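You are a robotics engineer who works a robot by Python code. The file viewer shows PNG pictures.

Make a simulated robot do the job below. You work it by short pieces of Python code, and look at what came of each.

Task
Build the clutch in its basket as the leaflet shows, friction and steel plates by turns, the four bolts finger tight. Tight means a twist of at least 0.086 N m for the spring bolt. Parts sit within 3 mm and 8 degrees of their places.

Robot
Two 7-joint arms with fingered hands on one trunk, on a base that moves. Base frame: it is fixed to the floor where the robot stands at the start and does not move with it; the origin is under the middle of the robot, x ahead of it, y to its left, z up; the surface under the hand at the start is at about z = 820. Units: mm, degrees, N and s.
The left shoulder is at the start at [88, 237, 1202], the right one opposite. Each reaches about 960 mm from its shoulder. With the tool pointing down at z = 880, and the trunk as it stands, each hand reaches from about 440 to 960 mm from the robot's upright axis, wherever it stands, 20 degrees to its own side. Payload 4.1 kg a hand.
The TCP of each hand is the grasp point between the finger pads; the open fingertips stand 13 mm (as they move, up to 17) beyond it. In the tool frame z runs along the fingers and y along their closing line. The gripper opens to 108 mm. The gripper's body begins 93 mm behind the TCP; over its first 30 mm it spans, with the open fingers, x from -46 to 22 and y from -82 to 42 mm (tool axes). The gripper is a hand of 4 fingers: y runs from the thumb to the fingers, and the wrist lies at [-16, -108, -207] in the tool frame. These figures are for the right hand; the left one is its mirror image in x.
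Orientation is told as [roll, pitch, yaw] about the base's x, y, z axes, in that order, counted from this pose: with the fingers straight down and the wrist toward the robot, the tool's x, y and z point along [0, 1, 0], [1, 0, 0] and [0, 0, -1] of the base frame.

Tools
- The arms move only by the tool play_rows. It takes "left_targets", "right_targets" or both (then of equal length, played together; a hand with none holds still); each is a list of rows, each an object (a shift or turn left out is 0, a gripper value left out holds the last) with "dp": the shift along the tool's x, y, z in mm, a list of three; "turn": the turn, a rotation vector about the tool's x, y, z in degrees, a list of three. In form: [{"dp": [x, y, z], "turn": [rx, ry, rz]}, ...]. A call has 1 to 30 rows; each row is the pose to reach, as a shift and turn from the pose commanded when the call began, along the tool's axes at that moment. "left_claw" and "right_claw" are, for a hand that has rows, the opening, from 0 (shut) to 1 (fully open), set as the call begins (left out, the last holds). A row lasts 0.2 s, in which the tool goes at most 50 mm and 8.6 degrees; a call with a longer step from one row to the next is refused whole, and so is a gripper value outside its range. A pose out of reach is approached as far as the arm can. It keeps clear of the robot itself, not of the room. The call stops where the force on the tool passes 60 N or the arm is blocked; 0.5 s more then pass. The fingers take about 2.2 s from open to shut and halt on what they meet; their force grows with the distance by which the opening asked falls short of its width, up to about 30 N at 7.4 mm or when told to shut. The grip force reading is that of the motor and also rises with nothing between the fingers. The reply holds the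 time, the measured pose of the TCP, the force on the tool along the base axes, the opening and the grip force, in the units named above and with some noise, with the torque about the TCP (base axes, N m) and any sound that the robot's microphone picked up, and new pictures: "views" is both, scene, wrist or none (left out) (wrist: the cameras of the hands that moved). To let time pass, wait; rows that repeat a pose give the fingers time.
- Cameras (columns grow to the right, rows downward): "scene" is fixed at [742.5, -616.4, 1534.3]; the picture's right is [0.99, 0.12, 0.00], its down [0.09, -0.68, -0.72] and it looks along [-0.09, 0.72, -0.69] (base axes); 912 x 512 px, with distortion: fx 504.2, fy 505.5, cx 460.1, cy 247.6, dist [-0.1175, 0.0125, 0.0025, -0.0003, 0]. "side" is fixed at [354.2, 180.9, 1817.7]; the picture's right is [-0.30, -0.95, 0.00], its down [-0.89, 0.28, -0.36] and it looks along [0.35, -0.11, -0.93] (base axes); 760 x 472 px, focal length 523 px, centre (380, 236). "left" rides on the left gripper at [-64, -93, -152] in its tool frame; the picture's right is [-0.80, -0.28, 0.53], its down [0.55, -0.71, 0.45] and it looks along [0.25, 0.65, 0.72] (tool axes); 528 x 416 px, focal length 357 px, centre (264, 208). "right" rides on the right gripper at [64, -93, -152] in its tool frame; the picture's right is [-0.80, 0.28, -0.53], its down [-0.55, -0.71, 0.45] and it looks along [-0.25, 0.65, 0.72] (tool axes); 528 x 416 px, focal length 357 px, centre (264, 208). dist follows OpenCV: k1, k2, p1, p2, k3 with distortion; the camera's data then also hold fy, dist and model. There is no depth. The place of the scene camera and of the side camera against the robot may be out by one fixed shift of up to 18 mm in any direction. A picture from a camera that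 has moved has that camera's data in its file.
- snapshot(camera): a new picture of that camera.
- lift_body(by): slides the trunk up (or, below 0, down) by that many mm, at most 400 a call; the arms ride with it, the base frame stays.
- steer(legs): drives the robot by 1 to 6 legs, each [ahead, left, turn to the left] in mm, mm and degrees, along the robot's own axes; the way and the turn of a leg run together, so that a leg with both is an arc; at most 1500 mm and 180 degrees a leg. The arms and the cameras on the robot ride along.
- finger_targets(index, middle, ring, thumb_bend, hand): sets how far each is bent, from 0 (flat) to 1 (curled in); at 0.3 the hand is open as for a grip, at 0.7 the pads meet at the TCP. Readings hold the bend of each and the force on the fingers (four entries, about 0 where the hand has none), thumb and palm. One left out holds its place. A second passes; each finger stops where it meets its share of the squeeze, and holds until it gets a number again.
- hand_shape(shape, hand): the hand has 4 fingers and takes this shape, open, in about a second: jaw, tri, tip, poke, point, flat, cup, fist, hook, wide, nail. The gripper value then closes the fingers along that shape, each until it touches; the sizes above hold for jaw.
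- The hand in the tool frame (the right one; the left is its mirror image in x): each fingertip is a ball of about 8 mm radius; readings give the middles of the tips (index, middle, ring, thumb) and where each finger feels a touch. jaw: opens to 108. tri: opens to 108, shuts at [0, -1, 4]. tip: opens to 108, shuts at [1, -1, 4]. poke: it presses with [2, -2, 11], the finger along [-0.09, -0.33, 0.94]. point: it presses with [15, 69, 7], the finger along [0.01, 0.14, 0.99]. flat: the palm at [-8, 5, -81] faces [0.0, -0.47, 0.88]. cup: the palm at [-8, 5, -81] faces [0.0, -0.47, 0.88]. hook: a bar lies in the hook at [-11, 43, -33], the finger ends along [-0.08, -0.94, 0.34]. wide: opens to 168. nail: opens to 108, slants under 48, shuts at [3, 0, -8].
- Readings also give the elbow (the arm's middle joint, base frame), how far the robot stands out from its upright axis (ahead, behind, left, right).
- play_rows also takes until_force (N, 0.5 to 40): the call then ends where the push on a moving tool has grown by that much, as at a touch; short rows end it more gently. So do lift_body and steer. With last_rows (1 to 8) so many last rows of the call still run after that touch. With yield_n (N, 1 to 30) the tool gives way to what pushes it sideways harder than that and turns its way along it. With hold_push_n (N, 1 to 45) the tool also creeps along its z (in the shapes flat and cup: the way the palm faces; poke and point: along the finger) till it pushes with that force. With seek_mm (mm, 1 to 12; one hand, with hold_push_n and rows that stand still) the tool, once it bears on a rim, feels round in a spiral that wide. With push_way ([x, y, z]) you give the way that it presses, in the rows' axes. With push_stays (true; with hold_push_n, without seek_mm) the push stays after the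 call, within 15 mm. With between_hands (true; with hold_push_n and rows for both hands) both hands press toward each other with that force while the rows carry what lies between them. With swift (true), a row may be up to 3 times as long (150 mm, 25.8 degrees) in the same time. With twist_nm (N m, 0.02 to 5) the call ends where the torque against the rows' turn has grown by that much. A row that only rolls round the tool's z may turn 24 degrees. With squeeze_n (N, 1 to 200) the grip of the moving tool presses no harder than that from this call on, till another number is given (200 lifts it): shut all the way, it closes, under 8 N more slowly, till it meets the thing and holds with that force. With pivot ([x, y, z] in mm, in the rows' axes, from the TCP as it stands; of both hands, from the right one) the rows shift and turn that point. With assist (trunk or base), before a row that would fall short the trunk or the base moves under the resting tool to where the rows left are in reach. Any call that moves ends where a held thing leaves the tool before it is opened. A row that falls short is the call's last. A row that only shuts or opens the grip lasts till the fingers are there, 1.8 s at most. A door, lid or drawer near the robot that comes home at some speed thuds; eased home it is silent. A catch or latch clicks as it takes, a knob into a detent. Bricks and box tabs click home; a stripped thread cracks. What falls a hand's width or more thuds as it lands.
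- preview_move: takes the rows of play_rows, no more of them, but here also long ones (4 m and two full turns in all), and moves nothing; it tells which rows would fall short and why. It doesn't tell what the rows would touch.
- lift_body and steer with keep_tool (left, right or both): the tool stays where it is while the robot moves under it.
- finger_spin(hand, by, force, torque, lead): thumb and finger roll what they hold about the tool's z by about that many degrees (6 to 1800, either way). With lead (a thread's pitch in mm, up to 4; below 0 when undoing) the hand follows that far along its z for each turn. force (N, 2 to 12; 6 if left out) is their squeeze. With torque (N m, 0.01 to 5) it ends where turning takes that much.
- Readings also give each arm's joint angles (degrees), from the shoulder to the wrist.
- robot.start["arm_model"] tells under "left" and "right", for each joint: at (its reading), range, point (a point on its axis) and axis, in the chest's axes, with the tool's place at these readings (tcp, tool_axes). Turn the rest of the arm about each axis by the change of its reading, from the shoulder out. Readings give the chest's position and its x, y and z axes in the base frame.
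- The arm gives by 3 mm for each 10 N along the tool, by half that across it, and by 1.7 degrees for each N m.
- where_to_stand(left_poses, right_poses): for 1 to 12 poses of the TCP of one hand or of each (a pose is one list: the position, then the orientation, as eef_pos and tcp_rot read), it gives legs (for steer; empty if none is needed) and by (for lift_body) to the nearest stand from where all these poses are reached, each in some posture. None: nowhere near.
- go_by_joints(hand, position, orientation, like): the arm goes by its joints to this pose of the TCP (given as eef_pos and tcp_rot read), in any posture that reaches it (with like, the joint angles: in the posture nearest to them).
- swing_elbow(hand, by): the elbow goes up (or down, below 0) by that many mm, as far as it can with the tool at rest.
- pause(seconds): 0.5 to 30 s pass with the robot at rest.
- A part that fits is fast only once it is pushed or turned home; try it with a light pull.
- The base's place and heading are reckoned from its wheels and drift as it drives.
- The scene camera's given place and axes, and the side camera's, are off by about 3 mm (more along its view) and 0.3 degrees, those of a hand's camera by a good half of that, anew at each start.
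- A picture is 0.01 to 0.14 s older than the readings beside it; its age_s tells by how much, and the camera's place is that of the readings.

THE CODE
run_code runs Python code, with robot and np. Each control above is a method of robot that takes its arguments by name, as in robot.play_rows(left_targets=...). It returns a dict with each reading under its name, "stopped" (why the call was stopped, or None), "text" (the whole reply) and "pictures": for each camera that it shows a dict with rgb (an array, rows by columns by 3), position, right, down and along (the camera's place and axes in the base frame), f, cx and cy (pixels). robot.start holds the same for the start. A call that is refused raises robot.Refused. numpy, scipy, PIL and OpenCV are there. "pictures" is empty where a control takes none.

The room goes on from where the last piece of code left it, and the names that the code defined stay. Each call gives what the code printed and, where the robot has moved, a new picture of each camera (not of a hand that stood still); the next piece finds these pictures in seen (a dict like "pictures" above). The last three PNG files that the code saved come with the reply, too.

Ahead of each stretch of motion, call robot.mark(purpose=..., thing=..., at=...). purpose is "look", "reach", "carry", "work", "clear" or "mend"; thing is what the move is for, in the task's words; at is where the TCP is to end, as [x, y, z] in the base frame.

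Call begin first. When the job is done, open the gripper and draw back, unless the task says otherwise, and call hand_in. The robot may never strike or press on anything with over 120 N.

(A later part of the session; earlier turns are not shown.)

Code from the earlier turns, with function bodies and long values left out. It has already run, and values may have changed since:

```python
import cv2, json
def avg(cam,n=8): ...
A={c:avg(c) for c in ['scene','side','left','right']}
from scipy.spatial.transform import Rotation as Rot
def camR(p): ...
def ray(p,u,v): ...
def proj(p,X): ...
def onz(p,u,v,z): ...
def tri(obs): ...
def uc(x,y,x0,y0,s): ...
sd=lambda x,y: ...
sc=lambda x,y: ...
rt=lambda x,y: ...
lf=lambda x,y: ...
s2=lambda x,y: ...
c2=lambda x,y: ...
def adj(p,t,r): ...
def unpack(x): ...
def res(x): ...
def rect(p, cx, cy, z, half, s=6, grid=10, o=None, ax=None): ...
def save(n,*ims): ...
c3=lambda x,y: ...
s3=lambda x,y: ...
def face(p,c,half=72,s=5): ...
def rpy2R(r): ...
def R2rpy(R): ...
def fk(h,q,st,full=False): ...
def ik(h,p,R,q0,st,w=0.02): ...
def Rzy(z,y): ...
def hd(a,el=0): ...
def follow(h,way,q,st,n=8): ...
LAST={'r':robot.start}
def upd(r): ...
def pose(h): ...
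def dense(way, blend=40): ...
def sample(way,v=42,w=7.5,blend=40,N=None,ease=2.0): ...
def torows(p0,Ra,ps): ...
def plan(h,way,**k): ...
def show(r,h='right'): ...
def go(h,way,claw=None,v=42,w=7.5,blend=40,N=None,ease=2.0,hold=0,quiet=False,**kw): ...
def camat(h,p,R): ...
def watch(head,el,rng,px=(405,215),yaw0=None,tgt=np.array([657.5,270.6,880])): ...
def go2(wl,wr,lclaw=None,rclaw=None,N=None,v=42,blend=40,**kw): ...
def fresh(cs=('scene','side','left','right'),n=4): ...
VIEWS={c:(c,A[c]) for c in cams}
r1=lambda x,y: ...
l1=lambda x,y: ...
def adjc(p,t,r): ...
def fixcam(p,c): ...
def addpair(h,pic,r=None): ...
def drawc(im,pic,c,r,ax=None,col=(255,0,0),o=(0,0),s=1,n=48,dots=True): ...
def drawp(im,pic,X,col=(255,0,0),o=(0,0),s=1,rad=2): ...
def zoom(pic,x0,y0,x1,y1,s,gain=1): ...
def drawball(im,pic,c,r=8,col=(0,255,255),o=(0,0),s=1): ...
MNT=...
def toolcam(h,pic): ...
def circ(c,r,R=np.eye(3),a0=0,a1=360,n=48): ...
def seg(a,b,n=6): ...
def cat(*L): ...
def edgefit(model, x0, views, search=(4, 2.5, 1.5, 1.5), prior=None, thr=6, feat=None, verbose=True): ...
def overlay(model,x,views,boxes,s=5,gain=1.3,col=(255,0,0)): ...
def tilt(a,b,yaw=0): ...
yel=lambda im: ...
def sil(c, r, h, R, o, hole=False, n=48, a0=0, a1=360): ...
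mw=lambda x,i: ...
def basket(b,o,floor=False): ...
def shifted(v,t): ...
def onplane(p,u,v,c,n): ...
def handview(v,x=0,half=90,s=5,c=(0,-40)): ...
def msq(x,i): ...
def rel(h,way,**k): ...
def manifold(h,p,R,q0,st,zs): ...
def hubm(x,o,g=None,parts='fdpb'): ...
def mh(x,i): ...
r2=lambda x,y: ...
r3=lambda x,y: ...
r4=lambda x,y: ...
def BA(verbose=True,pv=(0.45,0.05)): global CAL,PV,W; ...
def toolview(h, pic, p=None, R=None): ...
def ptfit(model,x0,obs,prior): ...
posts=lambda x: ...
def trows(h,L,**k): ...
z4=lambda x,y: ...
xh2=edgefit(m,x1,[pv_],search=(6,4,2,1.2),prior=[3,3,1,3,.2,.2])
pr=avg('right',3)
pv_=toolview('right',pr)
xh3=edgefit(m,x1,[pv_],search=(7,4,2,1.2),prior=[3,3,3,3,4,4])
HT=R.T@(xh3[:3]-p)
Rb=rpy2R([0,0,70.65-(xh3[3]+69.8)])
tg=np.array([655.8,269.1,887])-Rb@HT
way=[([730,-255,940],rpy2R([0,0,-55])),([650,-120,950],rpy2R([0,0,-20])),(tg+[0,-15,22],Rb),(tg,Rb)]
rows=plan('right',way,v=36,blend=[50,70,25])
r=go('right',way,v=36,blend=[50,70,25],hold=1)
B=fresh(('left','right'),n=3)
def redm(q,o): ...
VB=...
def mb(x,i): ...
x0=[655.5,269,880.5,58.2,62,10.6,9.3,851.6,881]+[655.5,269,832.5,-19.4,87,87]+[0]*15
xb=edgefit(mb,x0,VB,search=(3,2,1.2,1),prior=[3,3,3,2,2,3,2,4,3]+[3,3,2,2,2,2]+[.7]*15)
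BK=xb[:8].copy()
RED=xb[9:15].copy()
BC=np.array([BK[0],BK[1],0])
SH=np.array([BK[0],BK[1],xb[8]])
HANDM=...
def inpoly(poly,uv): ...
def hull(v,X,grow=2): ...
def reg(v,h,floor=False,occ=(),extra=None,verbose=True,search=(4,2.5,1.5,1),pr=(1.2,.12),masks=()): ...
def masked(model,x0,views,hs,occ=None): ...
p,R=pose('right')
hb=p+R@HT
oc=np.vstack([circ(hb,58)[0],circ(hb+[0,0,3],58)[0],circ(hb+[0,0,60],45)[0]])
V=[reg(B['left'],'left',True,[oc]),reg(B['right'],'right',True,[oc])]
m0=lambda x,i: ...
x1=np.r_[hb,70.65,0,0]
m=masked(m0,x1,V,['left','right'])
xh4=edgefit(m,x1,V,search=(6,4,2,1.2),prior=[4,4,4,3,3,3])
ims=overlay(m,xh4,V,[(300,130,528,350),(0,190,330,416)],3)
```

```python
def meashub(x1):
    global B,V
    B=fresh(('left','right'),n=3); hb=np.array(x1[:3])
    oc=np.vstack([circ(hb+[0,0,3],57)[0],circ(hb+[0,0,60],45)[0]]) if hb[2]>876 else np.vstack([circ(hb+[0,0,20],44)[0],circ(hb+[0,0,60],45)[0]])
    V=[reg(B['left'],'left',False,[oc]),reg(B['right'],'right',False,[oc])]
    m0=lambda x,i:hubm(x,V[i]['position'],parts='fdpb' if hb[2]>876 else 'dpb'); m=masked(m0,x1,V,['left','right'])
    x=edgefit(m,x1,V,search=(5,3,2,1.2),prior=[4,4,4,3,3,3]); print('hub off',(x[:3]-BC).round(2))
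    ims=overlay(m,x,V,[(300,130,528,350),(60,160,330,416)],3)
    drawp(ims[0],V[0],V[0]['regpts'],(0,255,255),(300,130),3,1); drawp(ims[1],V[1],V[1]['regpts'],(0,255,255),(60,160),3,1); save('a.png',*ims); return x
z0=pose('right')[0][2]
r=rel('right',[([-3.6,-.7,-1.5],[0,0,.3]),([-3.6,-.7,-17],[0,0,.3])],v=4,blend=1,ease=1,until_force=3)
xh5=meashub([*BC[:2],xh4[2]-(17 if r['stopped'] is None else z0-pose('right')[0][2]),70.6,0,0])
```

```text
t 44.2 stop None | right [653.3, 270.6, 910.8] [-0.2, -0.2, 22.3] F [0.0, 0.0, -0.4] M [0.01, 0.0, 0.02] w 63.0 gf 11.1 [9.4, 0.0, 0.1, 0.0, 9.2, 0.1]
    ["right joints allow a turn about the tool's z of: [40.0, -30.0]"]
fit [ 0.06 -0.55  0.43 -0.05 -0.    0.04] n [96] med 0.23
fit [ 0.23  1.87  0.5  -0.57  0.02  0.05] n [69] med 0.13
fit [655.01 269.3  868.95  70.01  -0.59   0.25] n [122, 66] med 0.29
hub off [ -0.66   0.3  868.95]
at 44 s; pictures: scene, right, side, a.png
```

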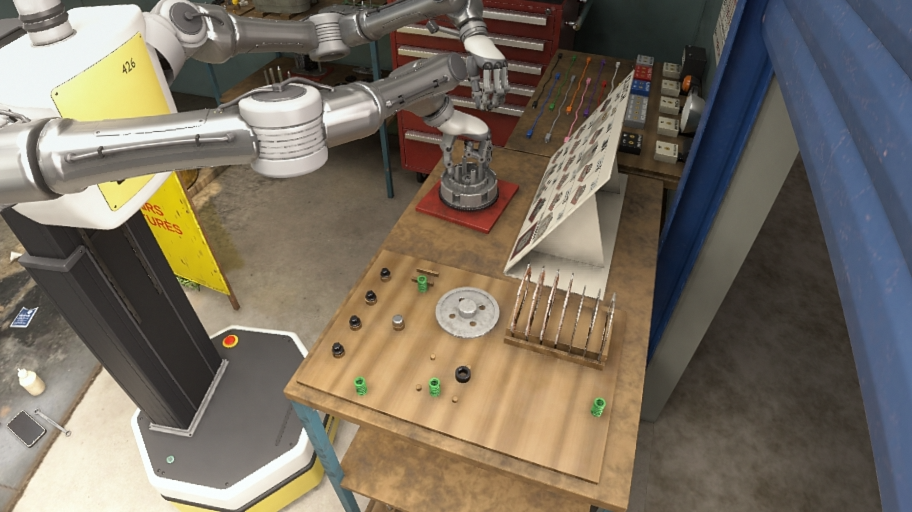

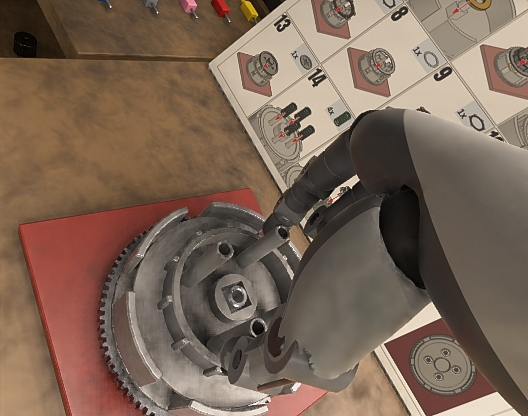

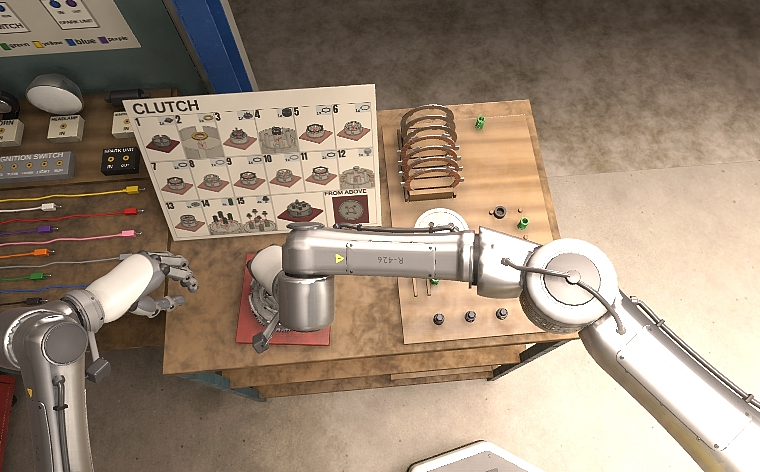

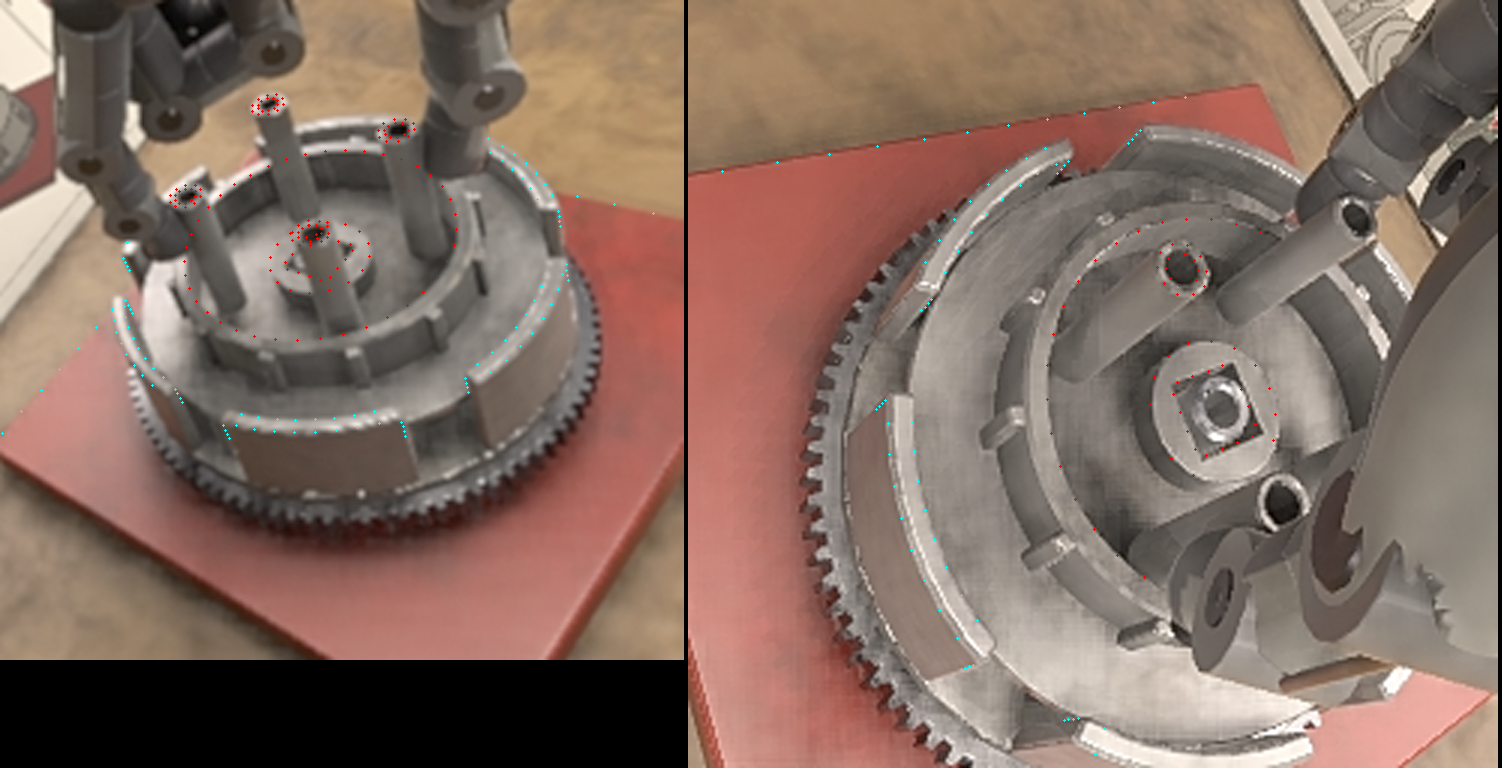

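```python
z0=pose('right')[0][2]
r=rel('right',[([.7,-.3,-1],[0,0,.5]),([.7,-.3,-19],[0,0,.5])],v=3.5,blend=.5,ease=1,until_force=4)
xh5=meashub([*BC[:2],xh5[2]-(z0-pose('right')[0][2])+0.5,70.6,0,0])
```

```text
t 46.2 stop stopped in row 7 (right hand): the force on the tool changed by as much as was asked; the commanded pose now lies on the row's line, as far along as the tool got | right [655.0, 270.9, 895.0] [-0.3, -0.1, 22.7] F [0.2, 0.5, 0.7] M [0.02, 0.0, 0.0] w 63.1 gf 10.9 [9.5, 0.0, 0.0, 0.0, 9.4, 0.0]
    ["right joints allow a turn about the tool's z of: [40.0, -30.0]", "stopped in row 7 (right hand): the force on the tool changed by as much as was asked; the commanded pose now lies on the row's line, as far along as the tool got"]
fit [ 0.62 -0.09 -0.87 -0.25  0.04  0.03] n [89] med 0.22
fit [-0.46  1.35  1.22 -0.32  0.12  0.04] n [73] med 0.13
fit [655.93 269.44 853.87  71.74  -0.09   0.37] n [124, 61] med 0.25
hub off [  0.26   0.44 853.87]
at 46 s; pictures: scene, right, side, a.png
```

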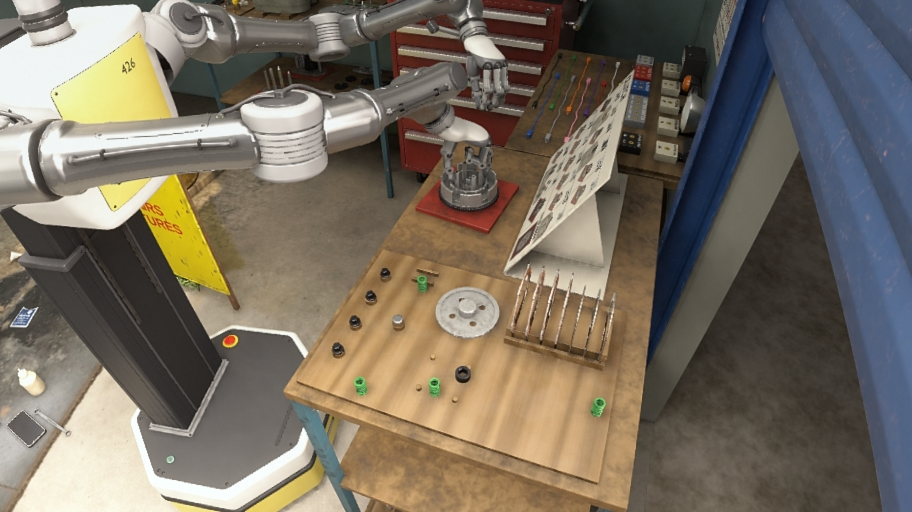

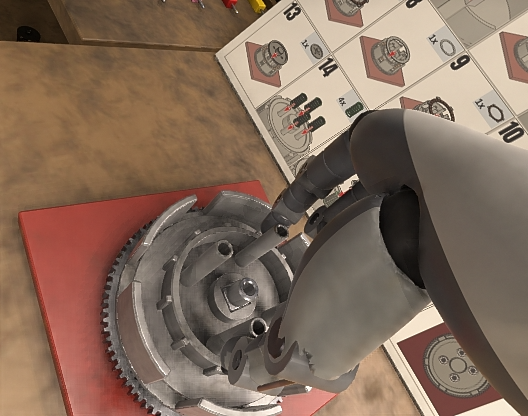

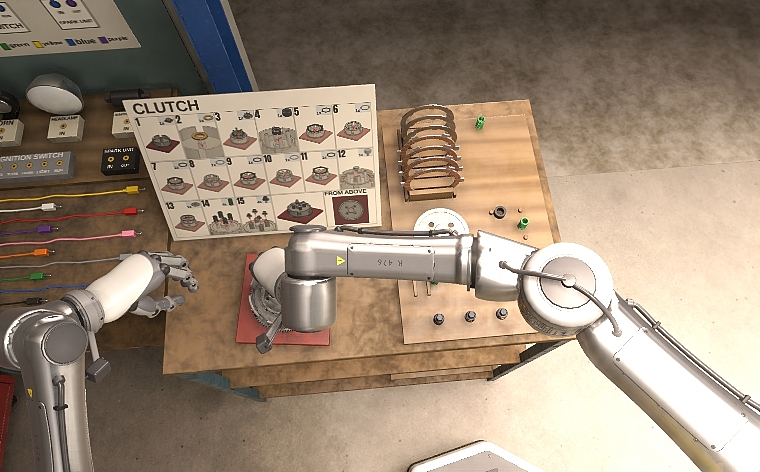

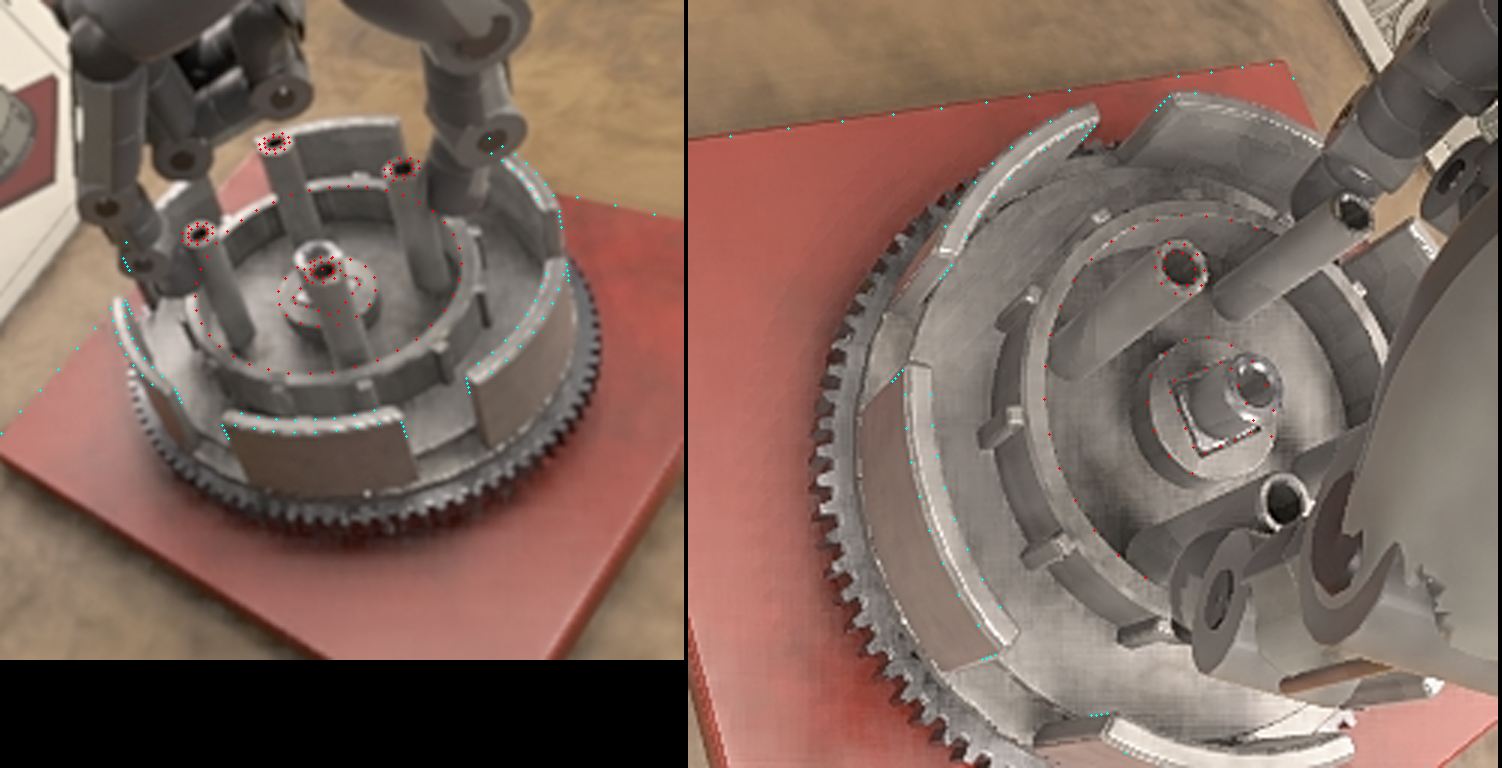

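```python
VN=[fixcam(VIEWS['r1'][1],'right'),fixcam(VIEWS['r2'][1],'right'),fixcam(A['right'],'right'),fixcam(avg('scene',3),'scene')]
def cyl(c,r,h,R,o,n=32,sides=4):
    X,T=sil(c,r,h,R,o,n=n); d=np.array(o)-c; d-=R[:,2]*(d@R[:,2]); d/=np.linalg.norm(d); s_=np.cross(R[:,2],d)*r
    return cat((X,T),seg(c+s_,c+s_-h*R[:,2],sides),seg(c-s_,c-s_-h*R[:,2],sides))
def mn(x,i):
    X,T=cat(cyl(x[:3],x[3],x[5],np.eye(3),VN[i]['position']),circ(x[:3],x[4],n=16)); return X-x[6+3*i:9+3*i],T
xn=edgefit(mn,[696.7,-188.8,842.5,11.5,7,13]+[0]*12,VN,search=(3,2,1.2,1),prior=[3,3,3,2,2,3]+[.6]*12)
save('a.png',*overlay(mn,xn,VN,[(238,178,285,225),(32,338,92,398),(75,280,115,320),(448,360,478,390)],7))
for yaw in (-18.5,-12):
    Rb=rpy2R([0,0,yaw]); print(yaw,robot.preview_move(right_targets=plan('right',[(SH+[0,0,60],Rb),(SH+[0,0,-2],Rb)]))['text'])
```

```text
fit [ 696.73 -188.87  842.26   11.99    7.57   12.11    0.11   -0.26    0.33    0.36   -0.33   -0.14   -0.74    0.24   -0.15   -0.02   -0.06    0.03] n [55, 56, 56, 52] med 0.11
-18.5 every row is in reach
right fingertips at the last pose, as now bent (base frame): [[691.0, 258.0, 874.0], [648.0, 260.0, 942.0], [642.0, 244.0, 950.0], [617.0, 277.0, 876.0]]
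-12 every row is in reach
right fingertips at the last pose, as now bent (base frame): [[692.0, 262.0, 874.0], [649.0, 260.0, 942.0], [645.0, 243.0, 950.0], [616.0, 273.0, 876.0]]
at 46 s; pictures: scene, side, a.png
```

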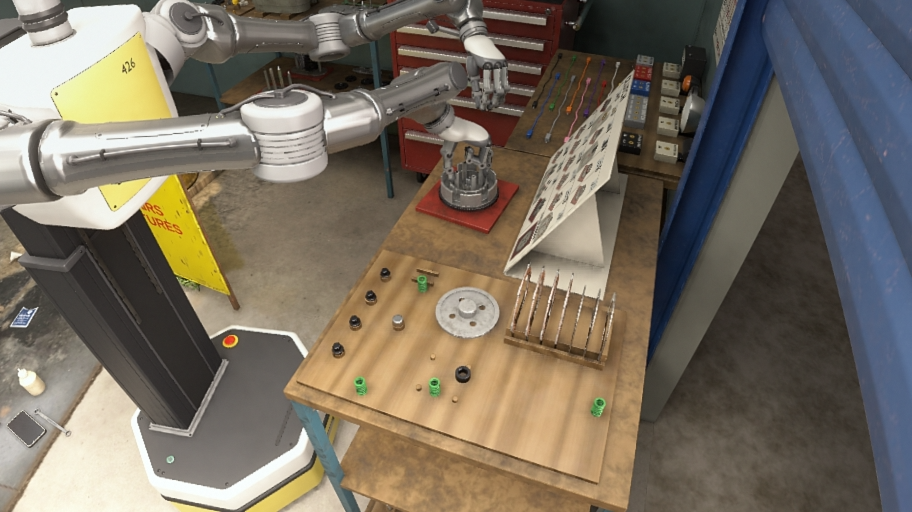

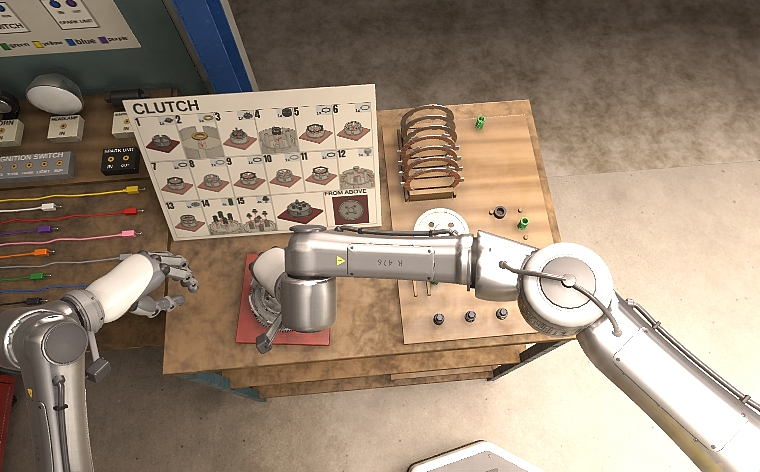

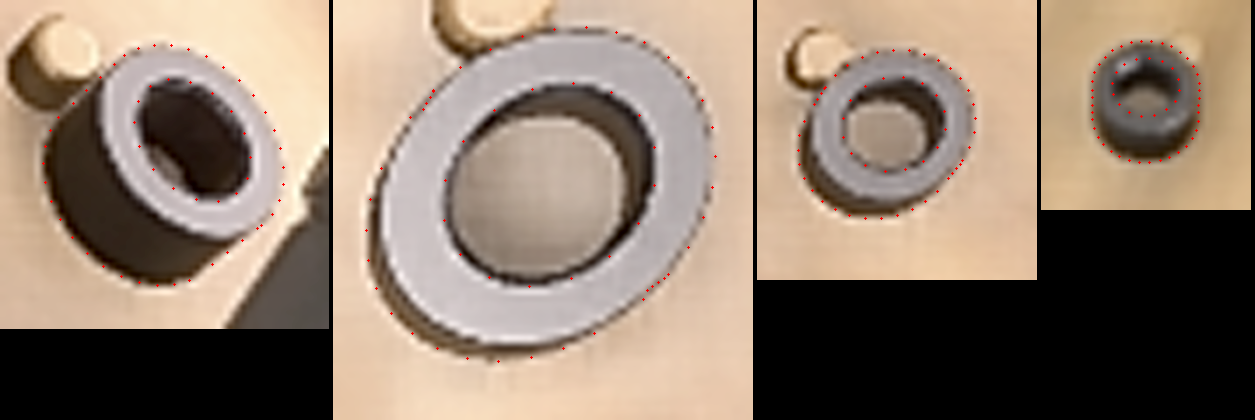

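```python
robot.mark(purpose='clear',thing='hub',at=[655,270,925])
r=trows('right',[[0,0,0],[0,0,-2],[0,0,-12],[0,0,-28]],claw=0.71)
NUT=xn[:3].copy(); Rn=rpy2R([0,0,-17]); p,R=pose('right')
robot.mark(purpose='reach',thing='hub nut',at=[696.7,-188.9,843])
r=go('right',[(p+[0,-40,15],R),(NUT+[-15,25,75],Rn),(NUT+[0,0,20],Rn)],claw=0.37,blend=[30,50],v=45); print(r['right_fingertips'])
def look(h='right',n=3):
    pr=avg(h,n); addpair(h,pr); return toolview(h,pr)
pv_=look(); p,R=pose('right')
m=lambda x,i:cat(cyl(x[:3],12,12,np.eye(3),pv_['position']),circ(x[:3],7.55,n=16))
x=edgefit(m,NUT,[pv_],search=(7,4,2,1.2),prior=[4,4,.7]); nt=R.T@(x-p); print('in tool',nt)
im=overlay(m,x,[pv_],[(190,220,320,370)],5)[0]
for t in np.array(LAST['r']['right_fingertips'])[[0,3]]: drawball(im,pv_,p+R@t,7,o=(190,220),s=5)
save('a.png',im)
```

```text
t 48.3 stop None | right [653.5, 270.1, 924.4] [-0.3, -0.1, 22.7] F [0.0, 0.0, 0.3] M [0.02, -0.01, 0.04] w 73.7 gf 0.0 [0.0, 0.0, 0.0, 0.1, 0.1, 0.1]
    ["right joints allow a turn about the tool's z of: [40.0, -30.0]"]
t 52.0 stop None | right [698.1, -187.5, 859.1] [0.2, 0.0, -16.6] F [0.0, -0.3, -0.2] M [0.01, -0.02, 0.0] w 36.4 gf 0.0 [0.0, 0.1, 0.1, 0.1, 0.0, 0.1]
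    ["right joints allow a turn about the tool's z of: [130.0, -40.0]"]
[[-0.1, 27.6, 5.0], [-8.3, -3.8, -50.7], [-27.0, -7.6, -60.4], [-2.0, -27.8, 2.9]]
fit [ 695.89 -187.83  842.47] n [49] med 0.17
in tool [-1.00501941 -2.02037904 16.62513234]
at 52 s; pictures: scene, right, side, a.png
```

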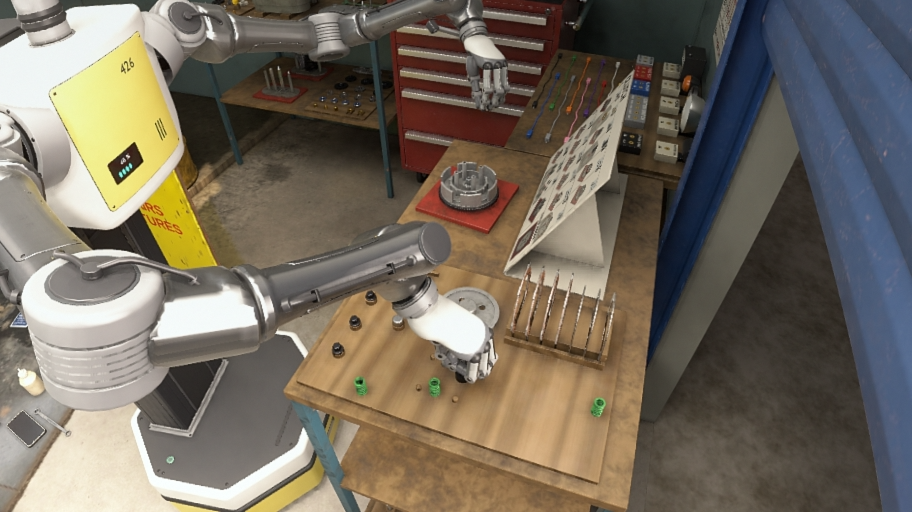

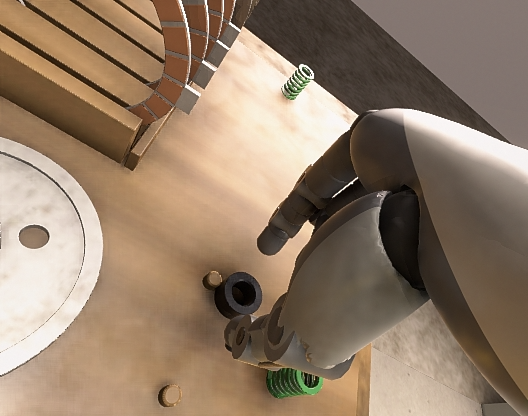

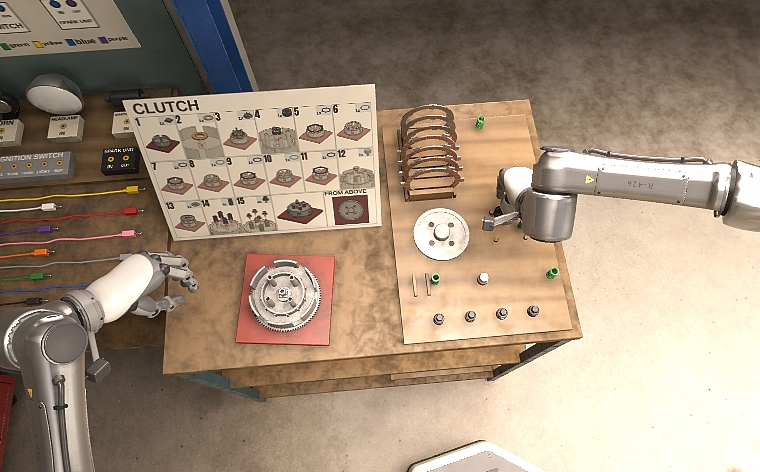

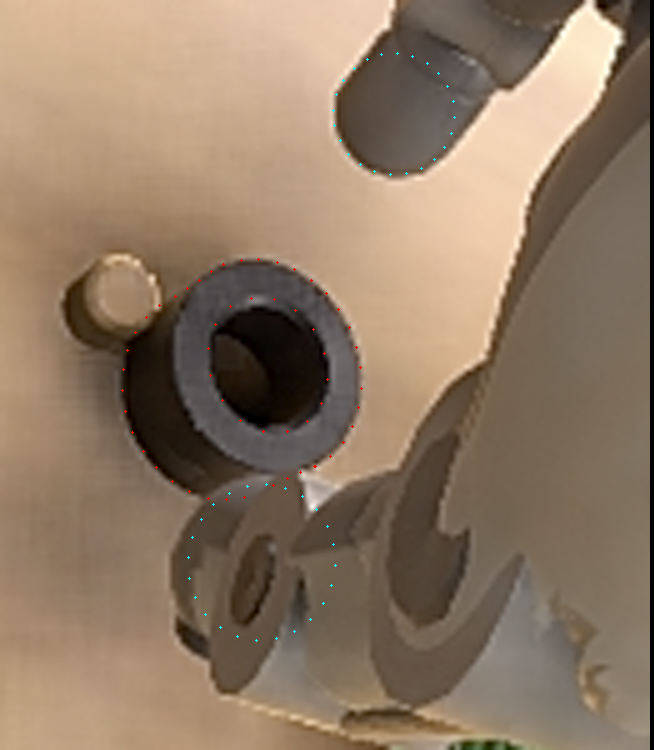

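```python
d=nt-[-0.3,0,0.8]
r=trows('right',[[d[0]*.8,d[1]*.8,d[2]*.4],[d[0],d[1],d[2]*.8],d])
r=trows('right',[[0,0,0]]*3,claw=0.12,squeeze_n=9); print(r['right_fingertips'])
robot.mark(purpose='carry',thing='hub nut',at=[655.7,269,879])
r=trows('right',[[0,0,-4],[0,0,-14],[0,0,-28]]); print(r['right_fingertips'])
pv_=look(); p,R=pose('right')
m=lambda x,i:cat(circ(x[:3],12,tilt(*x[3:5]),n=40),circ(x[:3],7.55,tilt(*x[3:5]),n=24))
x=edgefit(m,[*(p+R@[-.3,0,.8]),0,0],[pv_],search=(5,3,2,1.2),prior=[3,3,1,4,4]); nt=R.T@(x[:3]-p); print('in tool',nt)
im=overlay(m,x,[pv_],[(190,200,320,350)],5)[0]; save('a.png',im)
```

```text
t 52.9 stop None | right [695.7, -188.1, 844.0] [0.2, 0.0, -16.6] F [-0.2, -0.2, -0.2] M [0.01, 0.01, 0.01] w 36.4 gf 0.0 [0.1, 0.1, 0.0, 0.0, 0.0, 0.0]
    ["right joints allow a turn about the tool's z of: [130.0, -40.0]"]
t 54.6 stop None | right [695.7, -188.1, 844.3] [0.2, -0.1, -16.6] F [-0.2, 0.4, 0.6] M [0.04, 0.03, 0.02] w 19.0 gf 9.2 [8.8, 0.0, 0.0, 0.0, 8.8, 0.0]
    ["right joints allow a turn about the tool's z of: [130.0, -40.0]"]
[[-0.3, 15.7, 3.4], [-9.3, -4.1, -60.0], [-27.6, -5.8, -68.3], [-0.9, -17.9, 3.2]]
t 55.7 stop None | right [695.2, -188.6, 872.9] [0.3, -0.1, -16.6] F [-0.4, -0.1, -0.4] M [0.0, 0.03, -0.01] w 18.5 gf 8.9 [8.8, 0.0, 0.0, 0.0, 8.8, 0.0]
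    ["right joints allow a turn about the tool's z of: [140.0, -40.0]"]
[[-0.3, 15.7, 3.4], [-8.3, -3.2, -64.0], [-26.7, -5.0, -71.5], [-1.1, -19.0, 2.2]]
fit [ 694.37 -189.08  872.02    0.53    2.09] n [52] med 0.14
in tool [-0.70208581 -0.66305371  0.872551  ]
at 56 s; pictures: scene, right, side, a.png
```

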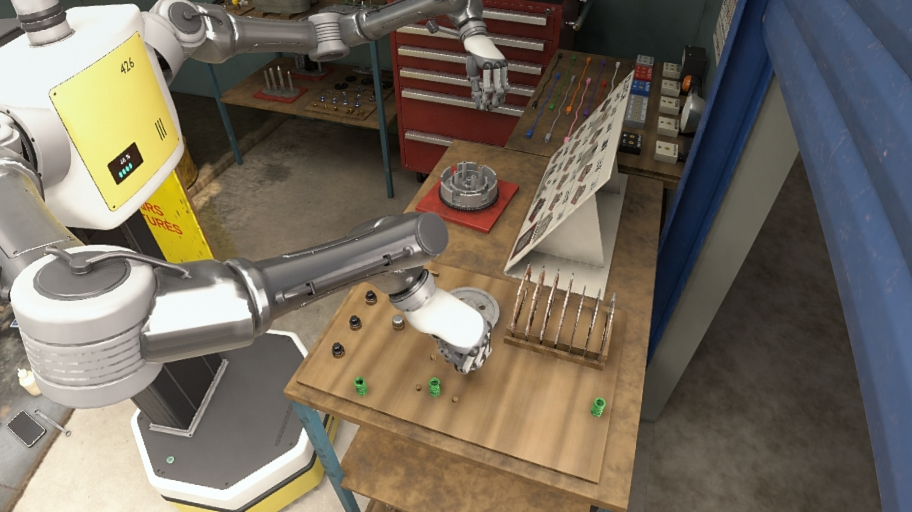

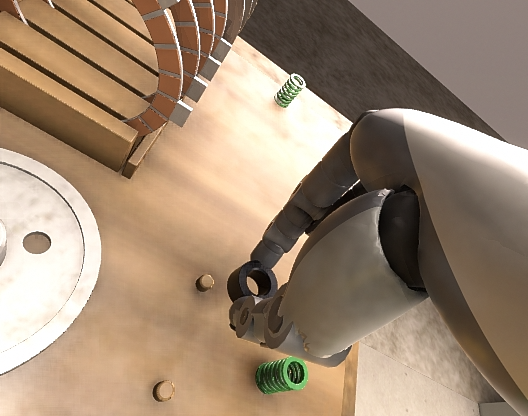

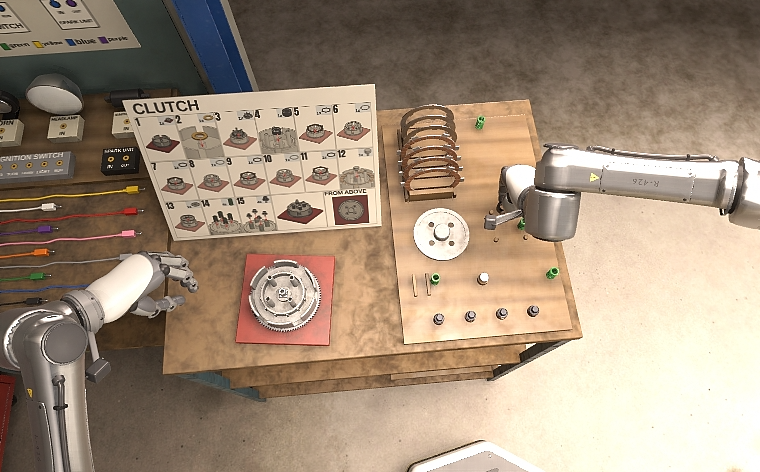

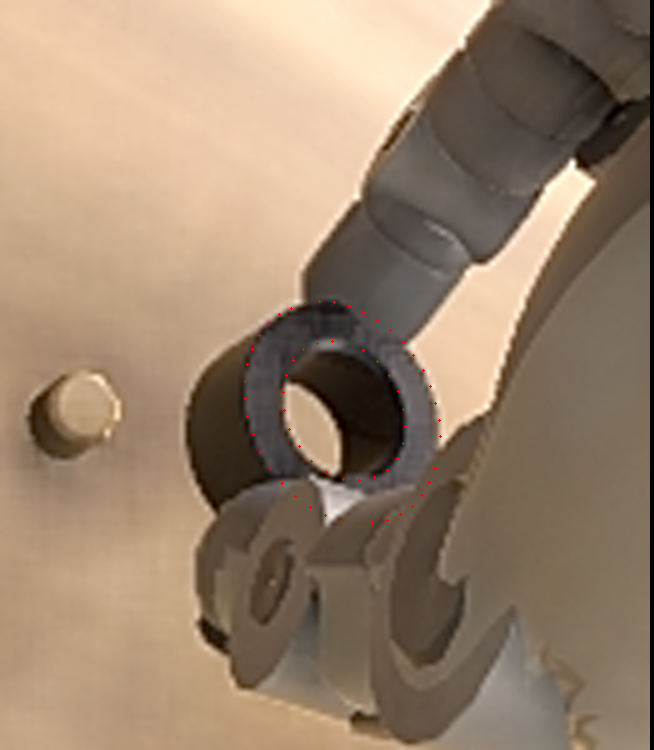

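```python
MN0={'right':(np.array([64.6,-92.4,-151.7]),MNT['right'][1]),'left':MNT['left']}
def pose(h):
    r=LAST['r']; key='_f_'+h
    if key not in LAST or LAST[key][0] is not r:
        p=np.array(r[h+'_eef_pos'],float); R=rpy2R(r[h+'_tcp_rot'])
        pc=robot.snapshot(camera=h)['pictures'][h]; u,_,vt=np.linalg.svd(camR(pc).T@MN0[h][1]); Rc=u@vt
        R=Rot.from_matrix([R,Rc]).mean().as_matrix(); p2=np.array(pc['position'])-R@MN0[h][0]
        LAST[key]=(r,(p+p2)/2,R)
    return LAST[key][1].copy(),LAST[key][2].copy()
print(pose('right')[0],R2rpy(pose('right')[1]),LAST['r']['right_eef_pos'])
Rn=rpy2R([0,0,-16]); tg=SH+[0,0,17.5]-Rn@nt*[1,1,0]
r=go('right',[([680,-130,935],Rn),(tg+[0,0,45],Rn),(tg,Rn)],blend=[40,22],v=42,hold=1); print(r['right_joint angles'])
B=fresh(('left','right'),n=3)
save('a.png',zoom(B['left'],330,130,500,300,5,1.3),zoom(B['right'],170,200,340,370,5,1.3))
```

```text
[ 695.16030813 -187.59047003  872.67363211] [  0.3197413   -0.12713512 -16.75563764] [695.2, -188.6, 872.9]
t 60.2 stop None | right [660.0, 268.5, 895.5] [-0.4, 0.2, -16.3] F [0.3, 0.1, -0.3] M [-0.01, 0.02, 0.03] w 19.3 gf 9.2 [8.7, 0.0, 0.0, 0.0, 8.7, 0.1]
    ["right joints allow a turn about the tool's z of: [0.0, -60.0]"]
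[95.8, -14.3, -82.6, 27.3, -120.0, 74.6, -96.9]
at 60 s; pictures: scene, right, side, a.png
```

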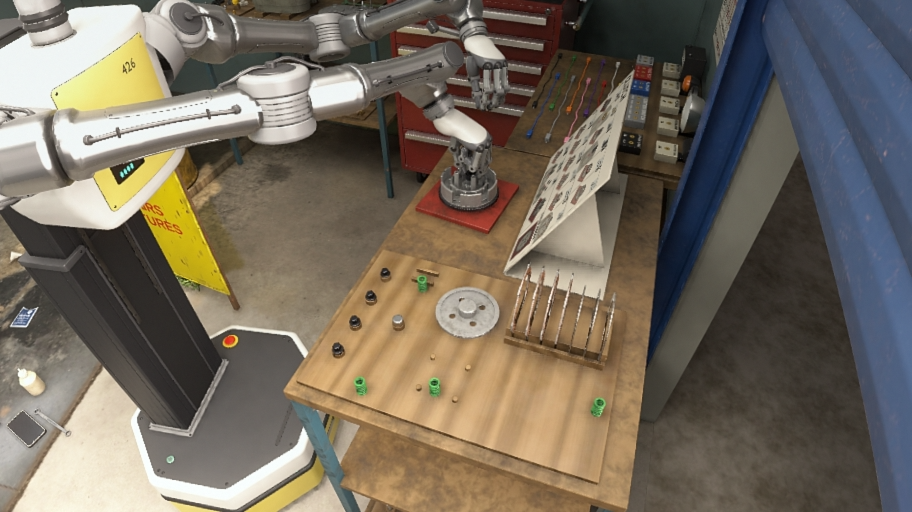

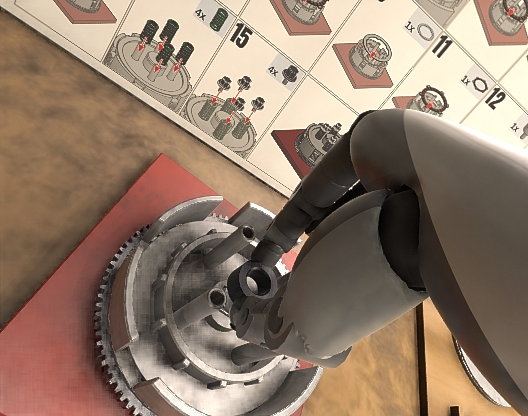

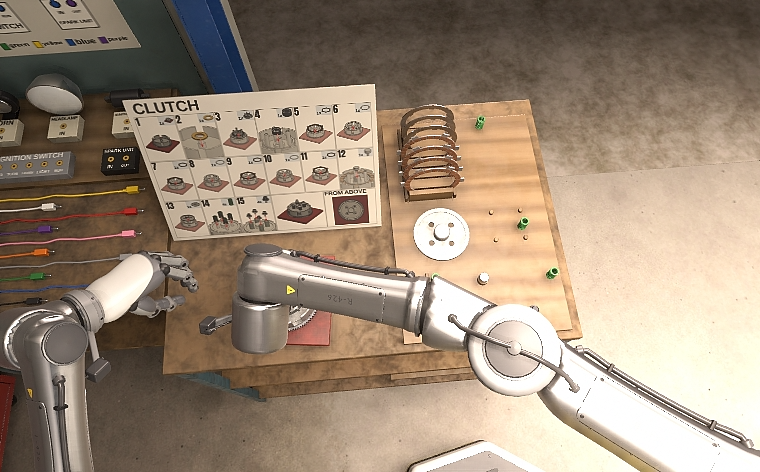

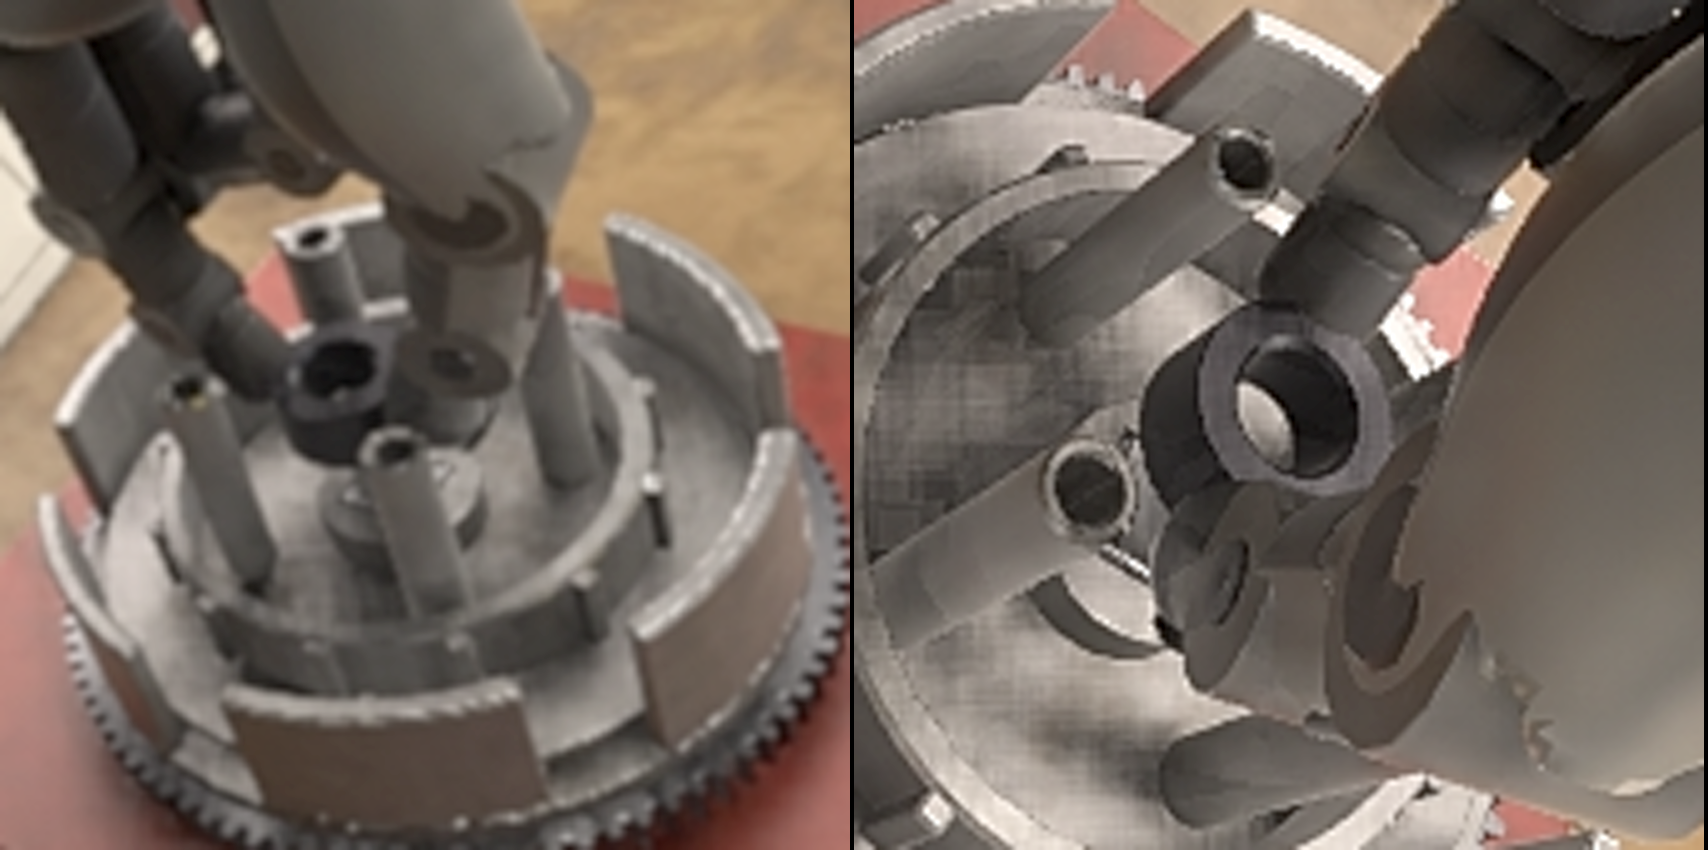

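```python
p,R=pose('right'); print(p)
ML=np.array([[330,100],[450,100],[450,160],[432,215],[385,225],[330,190]])
oc=circ(BC+[0,0,903],33)[0]
V=[reg(B['left'],'left',False,[oc],masks=[ML]),reg(B['right'],'right',False,[oc])]
m0=lambda x,i:hubm(x,V[i]['position'],parts='dp'); x1=np.array([*BC[:2],853.7,71.2,0,0]); m=masked(m0,x1,V,['left','right'])
HB=edgefit(m,x1,V,search=(3,2,1.2),prior=[1,1,1,2,.3,.3]); print(HB[:3]-BC)
mn=lambda x,i:cat(circ(x[:3],12,tilt(*x[3:5]),n=40),circ(x[:3],7.55,tilt(*x[3:5]),n=24))
x1=tri([(V[0],*uc(338,367,330,130,5)),(V[1],*uc(1297-854,405,170,200,5))]); print(x1)
x=edgefit(mn,[*x1[0],0,0],V,search=(2.5,1.5,1.2),prior=[2,2,2,2,2]); print(x[:3]-SH)
ims=overlay(mn,x,V,[(330,130,500,300),(170,200,340,370)],4.5)
for i,b in enumerate([(330,130),(170,200)]): drawp(ims[i],V[i],m(HB,i)[0],(0,255,255),b,4.5,1)
save('a.png',*ims)
```

```text
[660.3342004  268.02826956 895.17994645]
fit [ 0.67 -0.05 -0.53 -0.2   0.05 -0.01] n [110] med 0.15
fit [-0.5   0.06 -0.56  0.19 -0.26 -0.13] n [69] med 0.14
fit [655.49 269.3  853.7   71.68   0.06  -0.56] n [86, 50] med 0.3
[ -0.17723988   0.29650124 853.69847136]
(array([659.22615229, 269.04384161, 895.30302809]), [np.float64(0.12491038315220543), np.float64(0.12491038315249207)])
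fit [660.18 267.86 893.62   0.81   2.07] n [39, 51] med 0.24
[ 4.50623375 -1.14517408 13.05538196]
at 60 s; pictures: a.png
```

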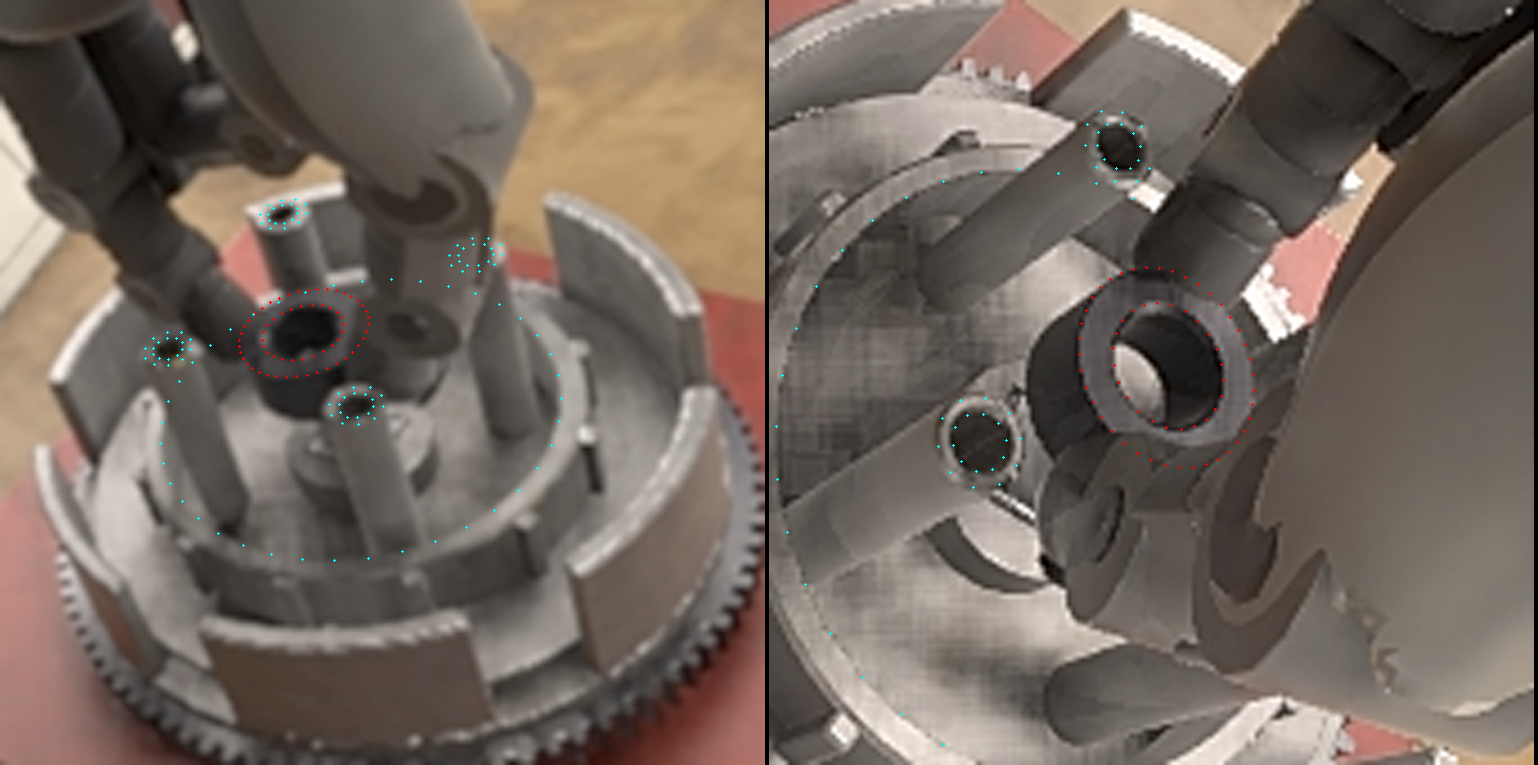

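```python
r=rel('right',[[-3.9,1.0,0.3],[-3.9,1.0,-18.5]],v=3.5,blend=.3,ease=1,until_force=3)
B=fresh(('left','right'),n=3)
save('a.png',zoom(B['left'],330,130,500,300,5,1.3),zoom(B['right'],170,200,340,370,5,1.3)); print(pose('right')[0])
```

```text
t 61.5 stop stopped in row 4 (right hand): the force on the tool changed by as much as was asked; the commanded pose now lies on the row's line, as far along as the tool got | right [654.5, 269.2, 895.3] [-0.4, 0.2, -16.1] F [0.5, 0.1, 0.4] M [0.02, -0.07, 0.01] w 18.2 gf 9.2 [9.5, 0.0, 0.0, 0.1, 8.6, 0.0]
    ["right joints allow a turn about the tool's z of: [0.0, -60.0]", "stopped in row 4 (right hand): the force on the tool changed by as much as was asked; the commanded pose now lies on the row's line, as far along as the tool got"]
[655.03486542 269.2559673  894.71006371]
at 62 s; pictures: scene, right, side, a.png
```

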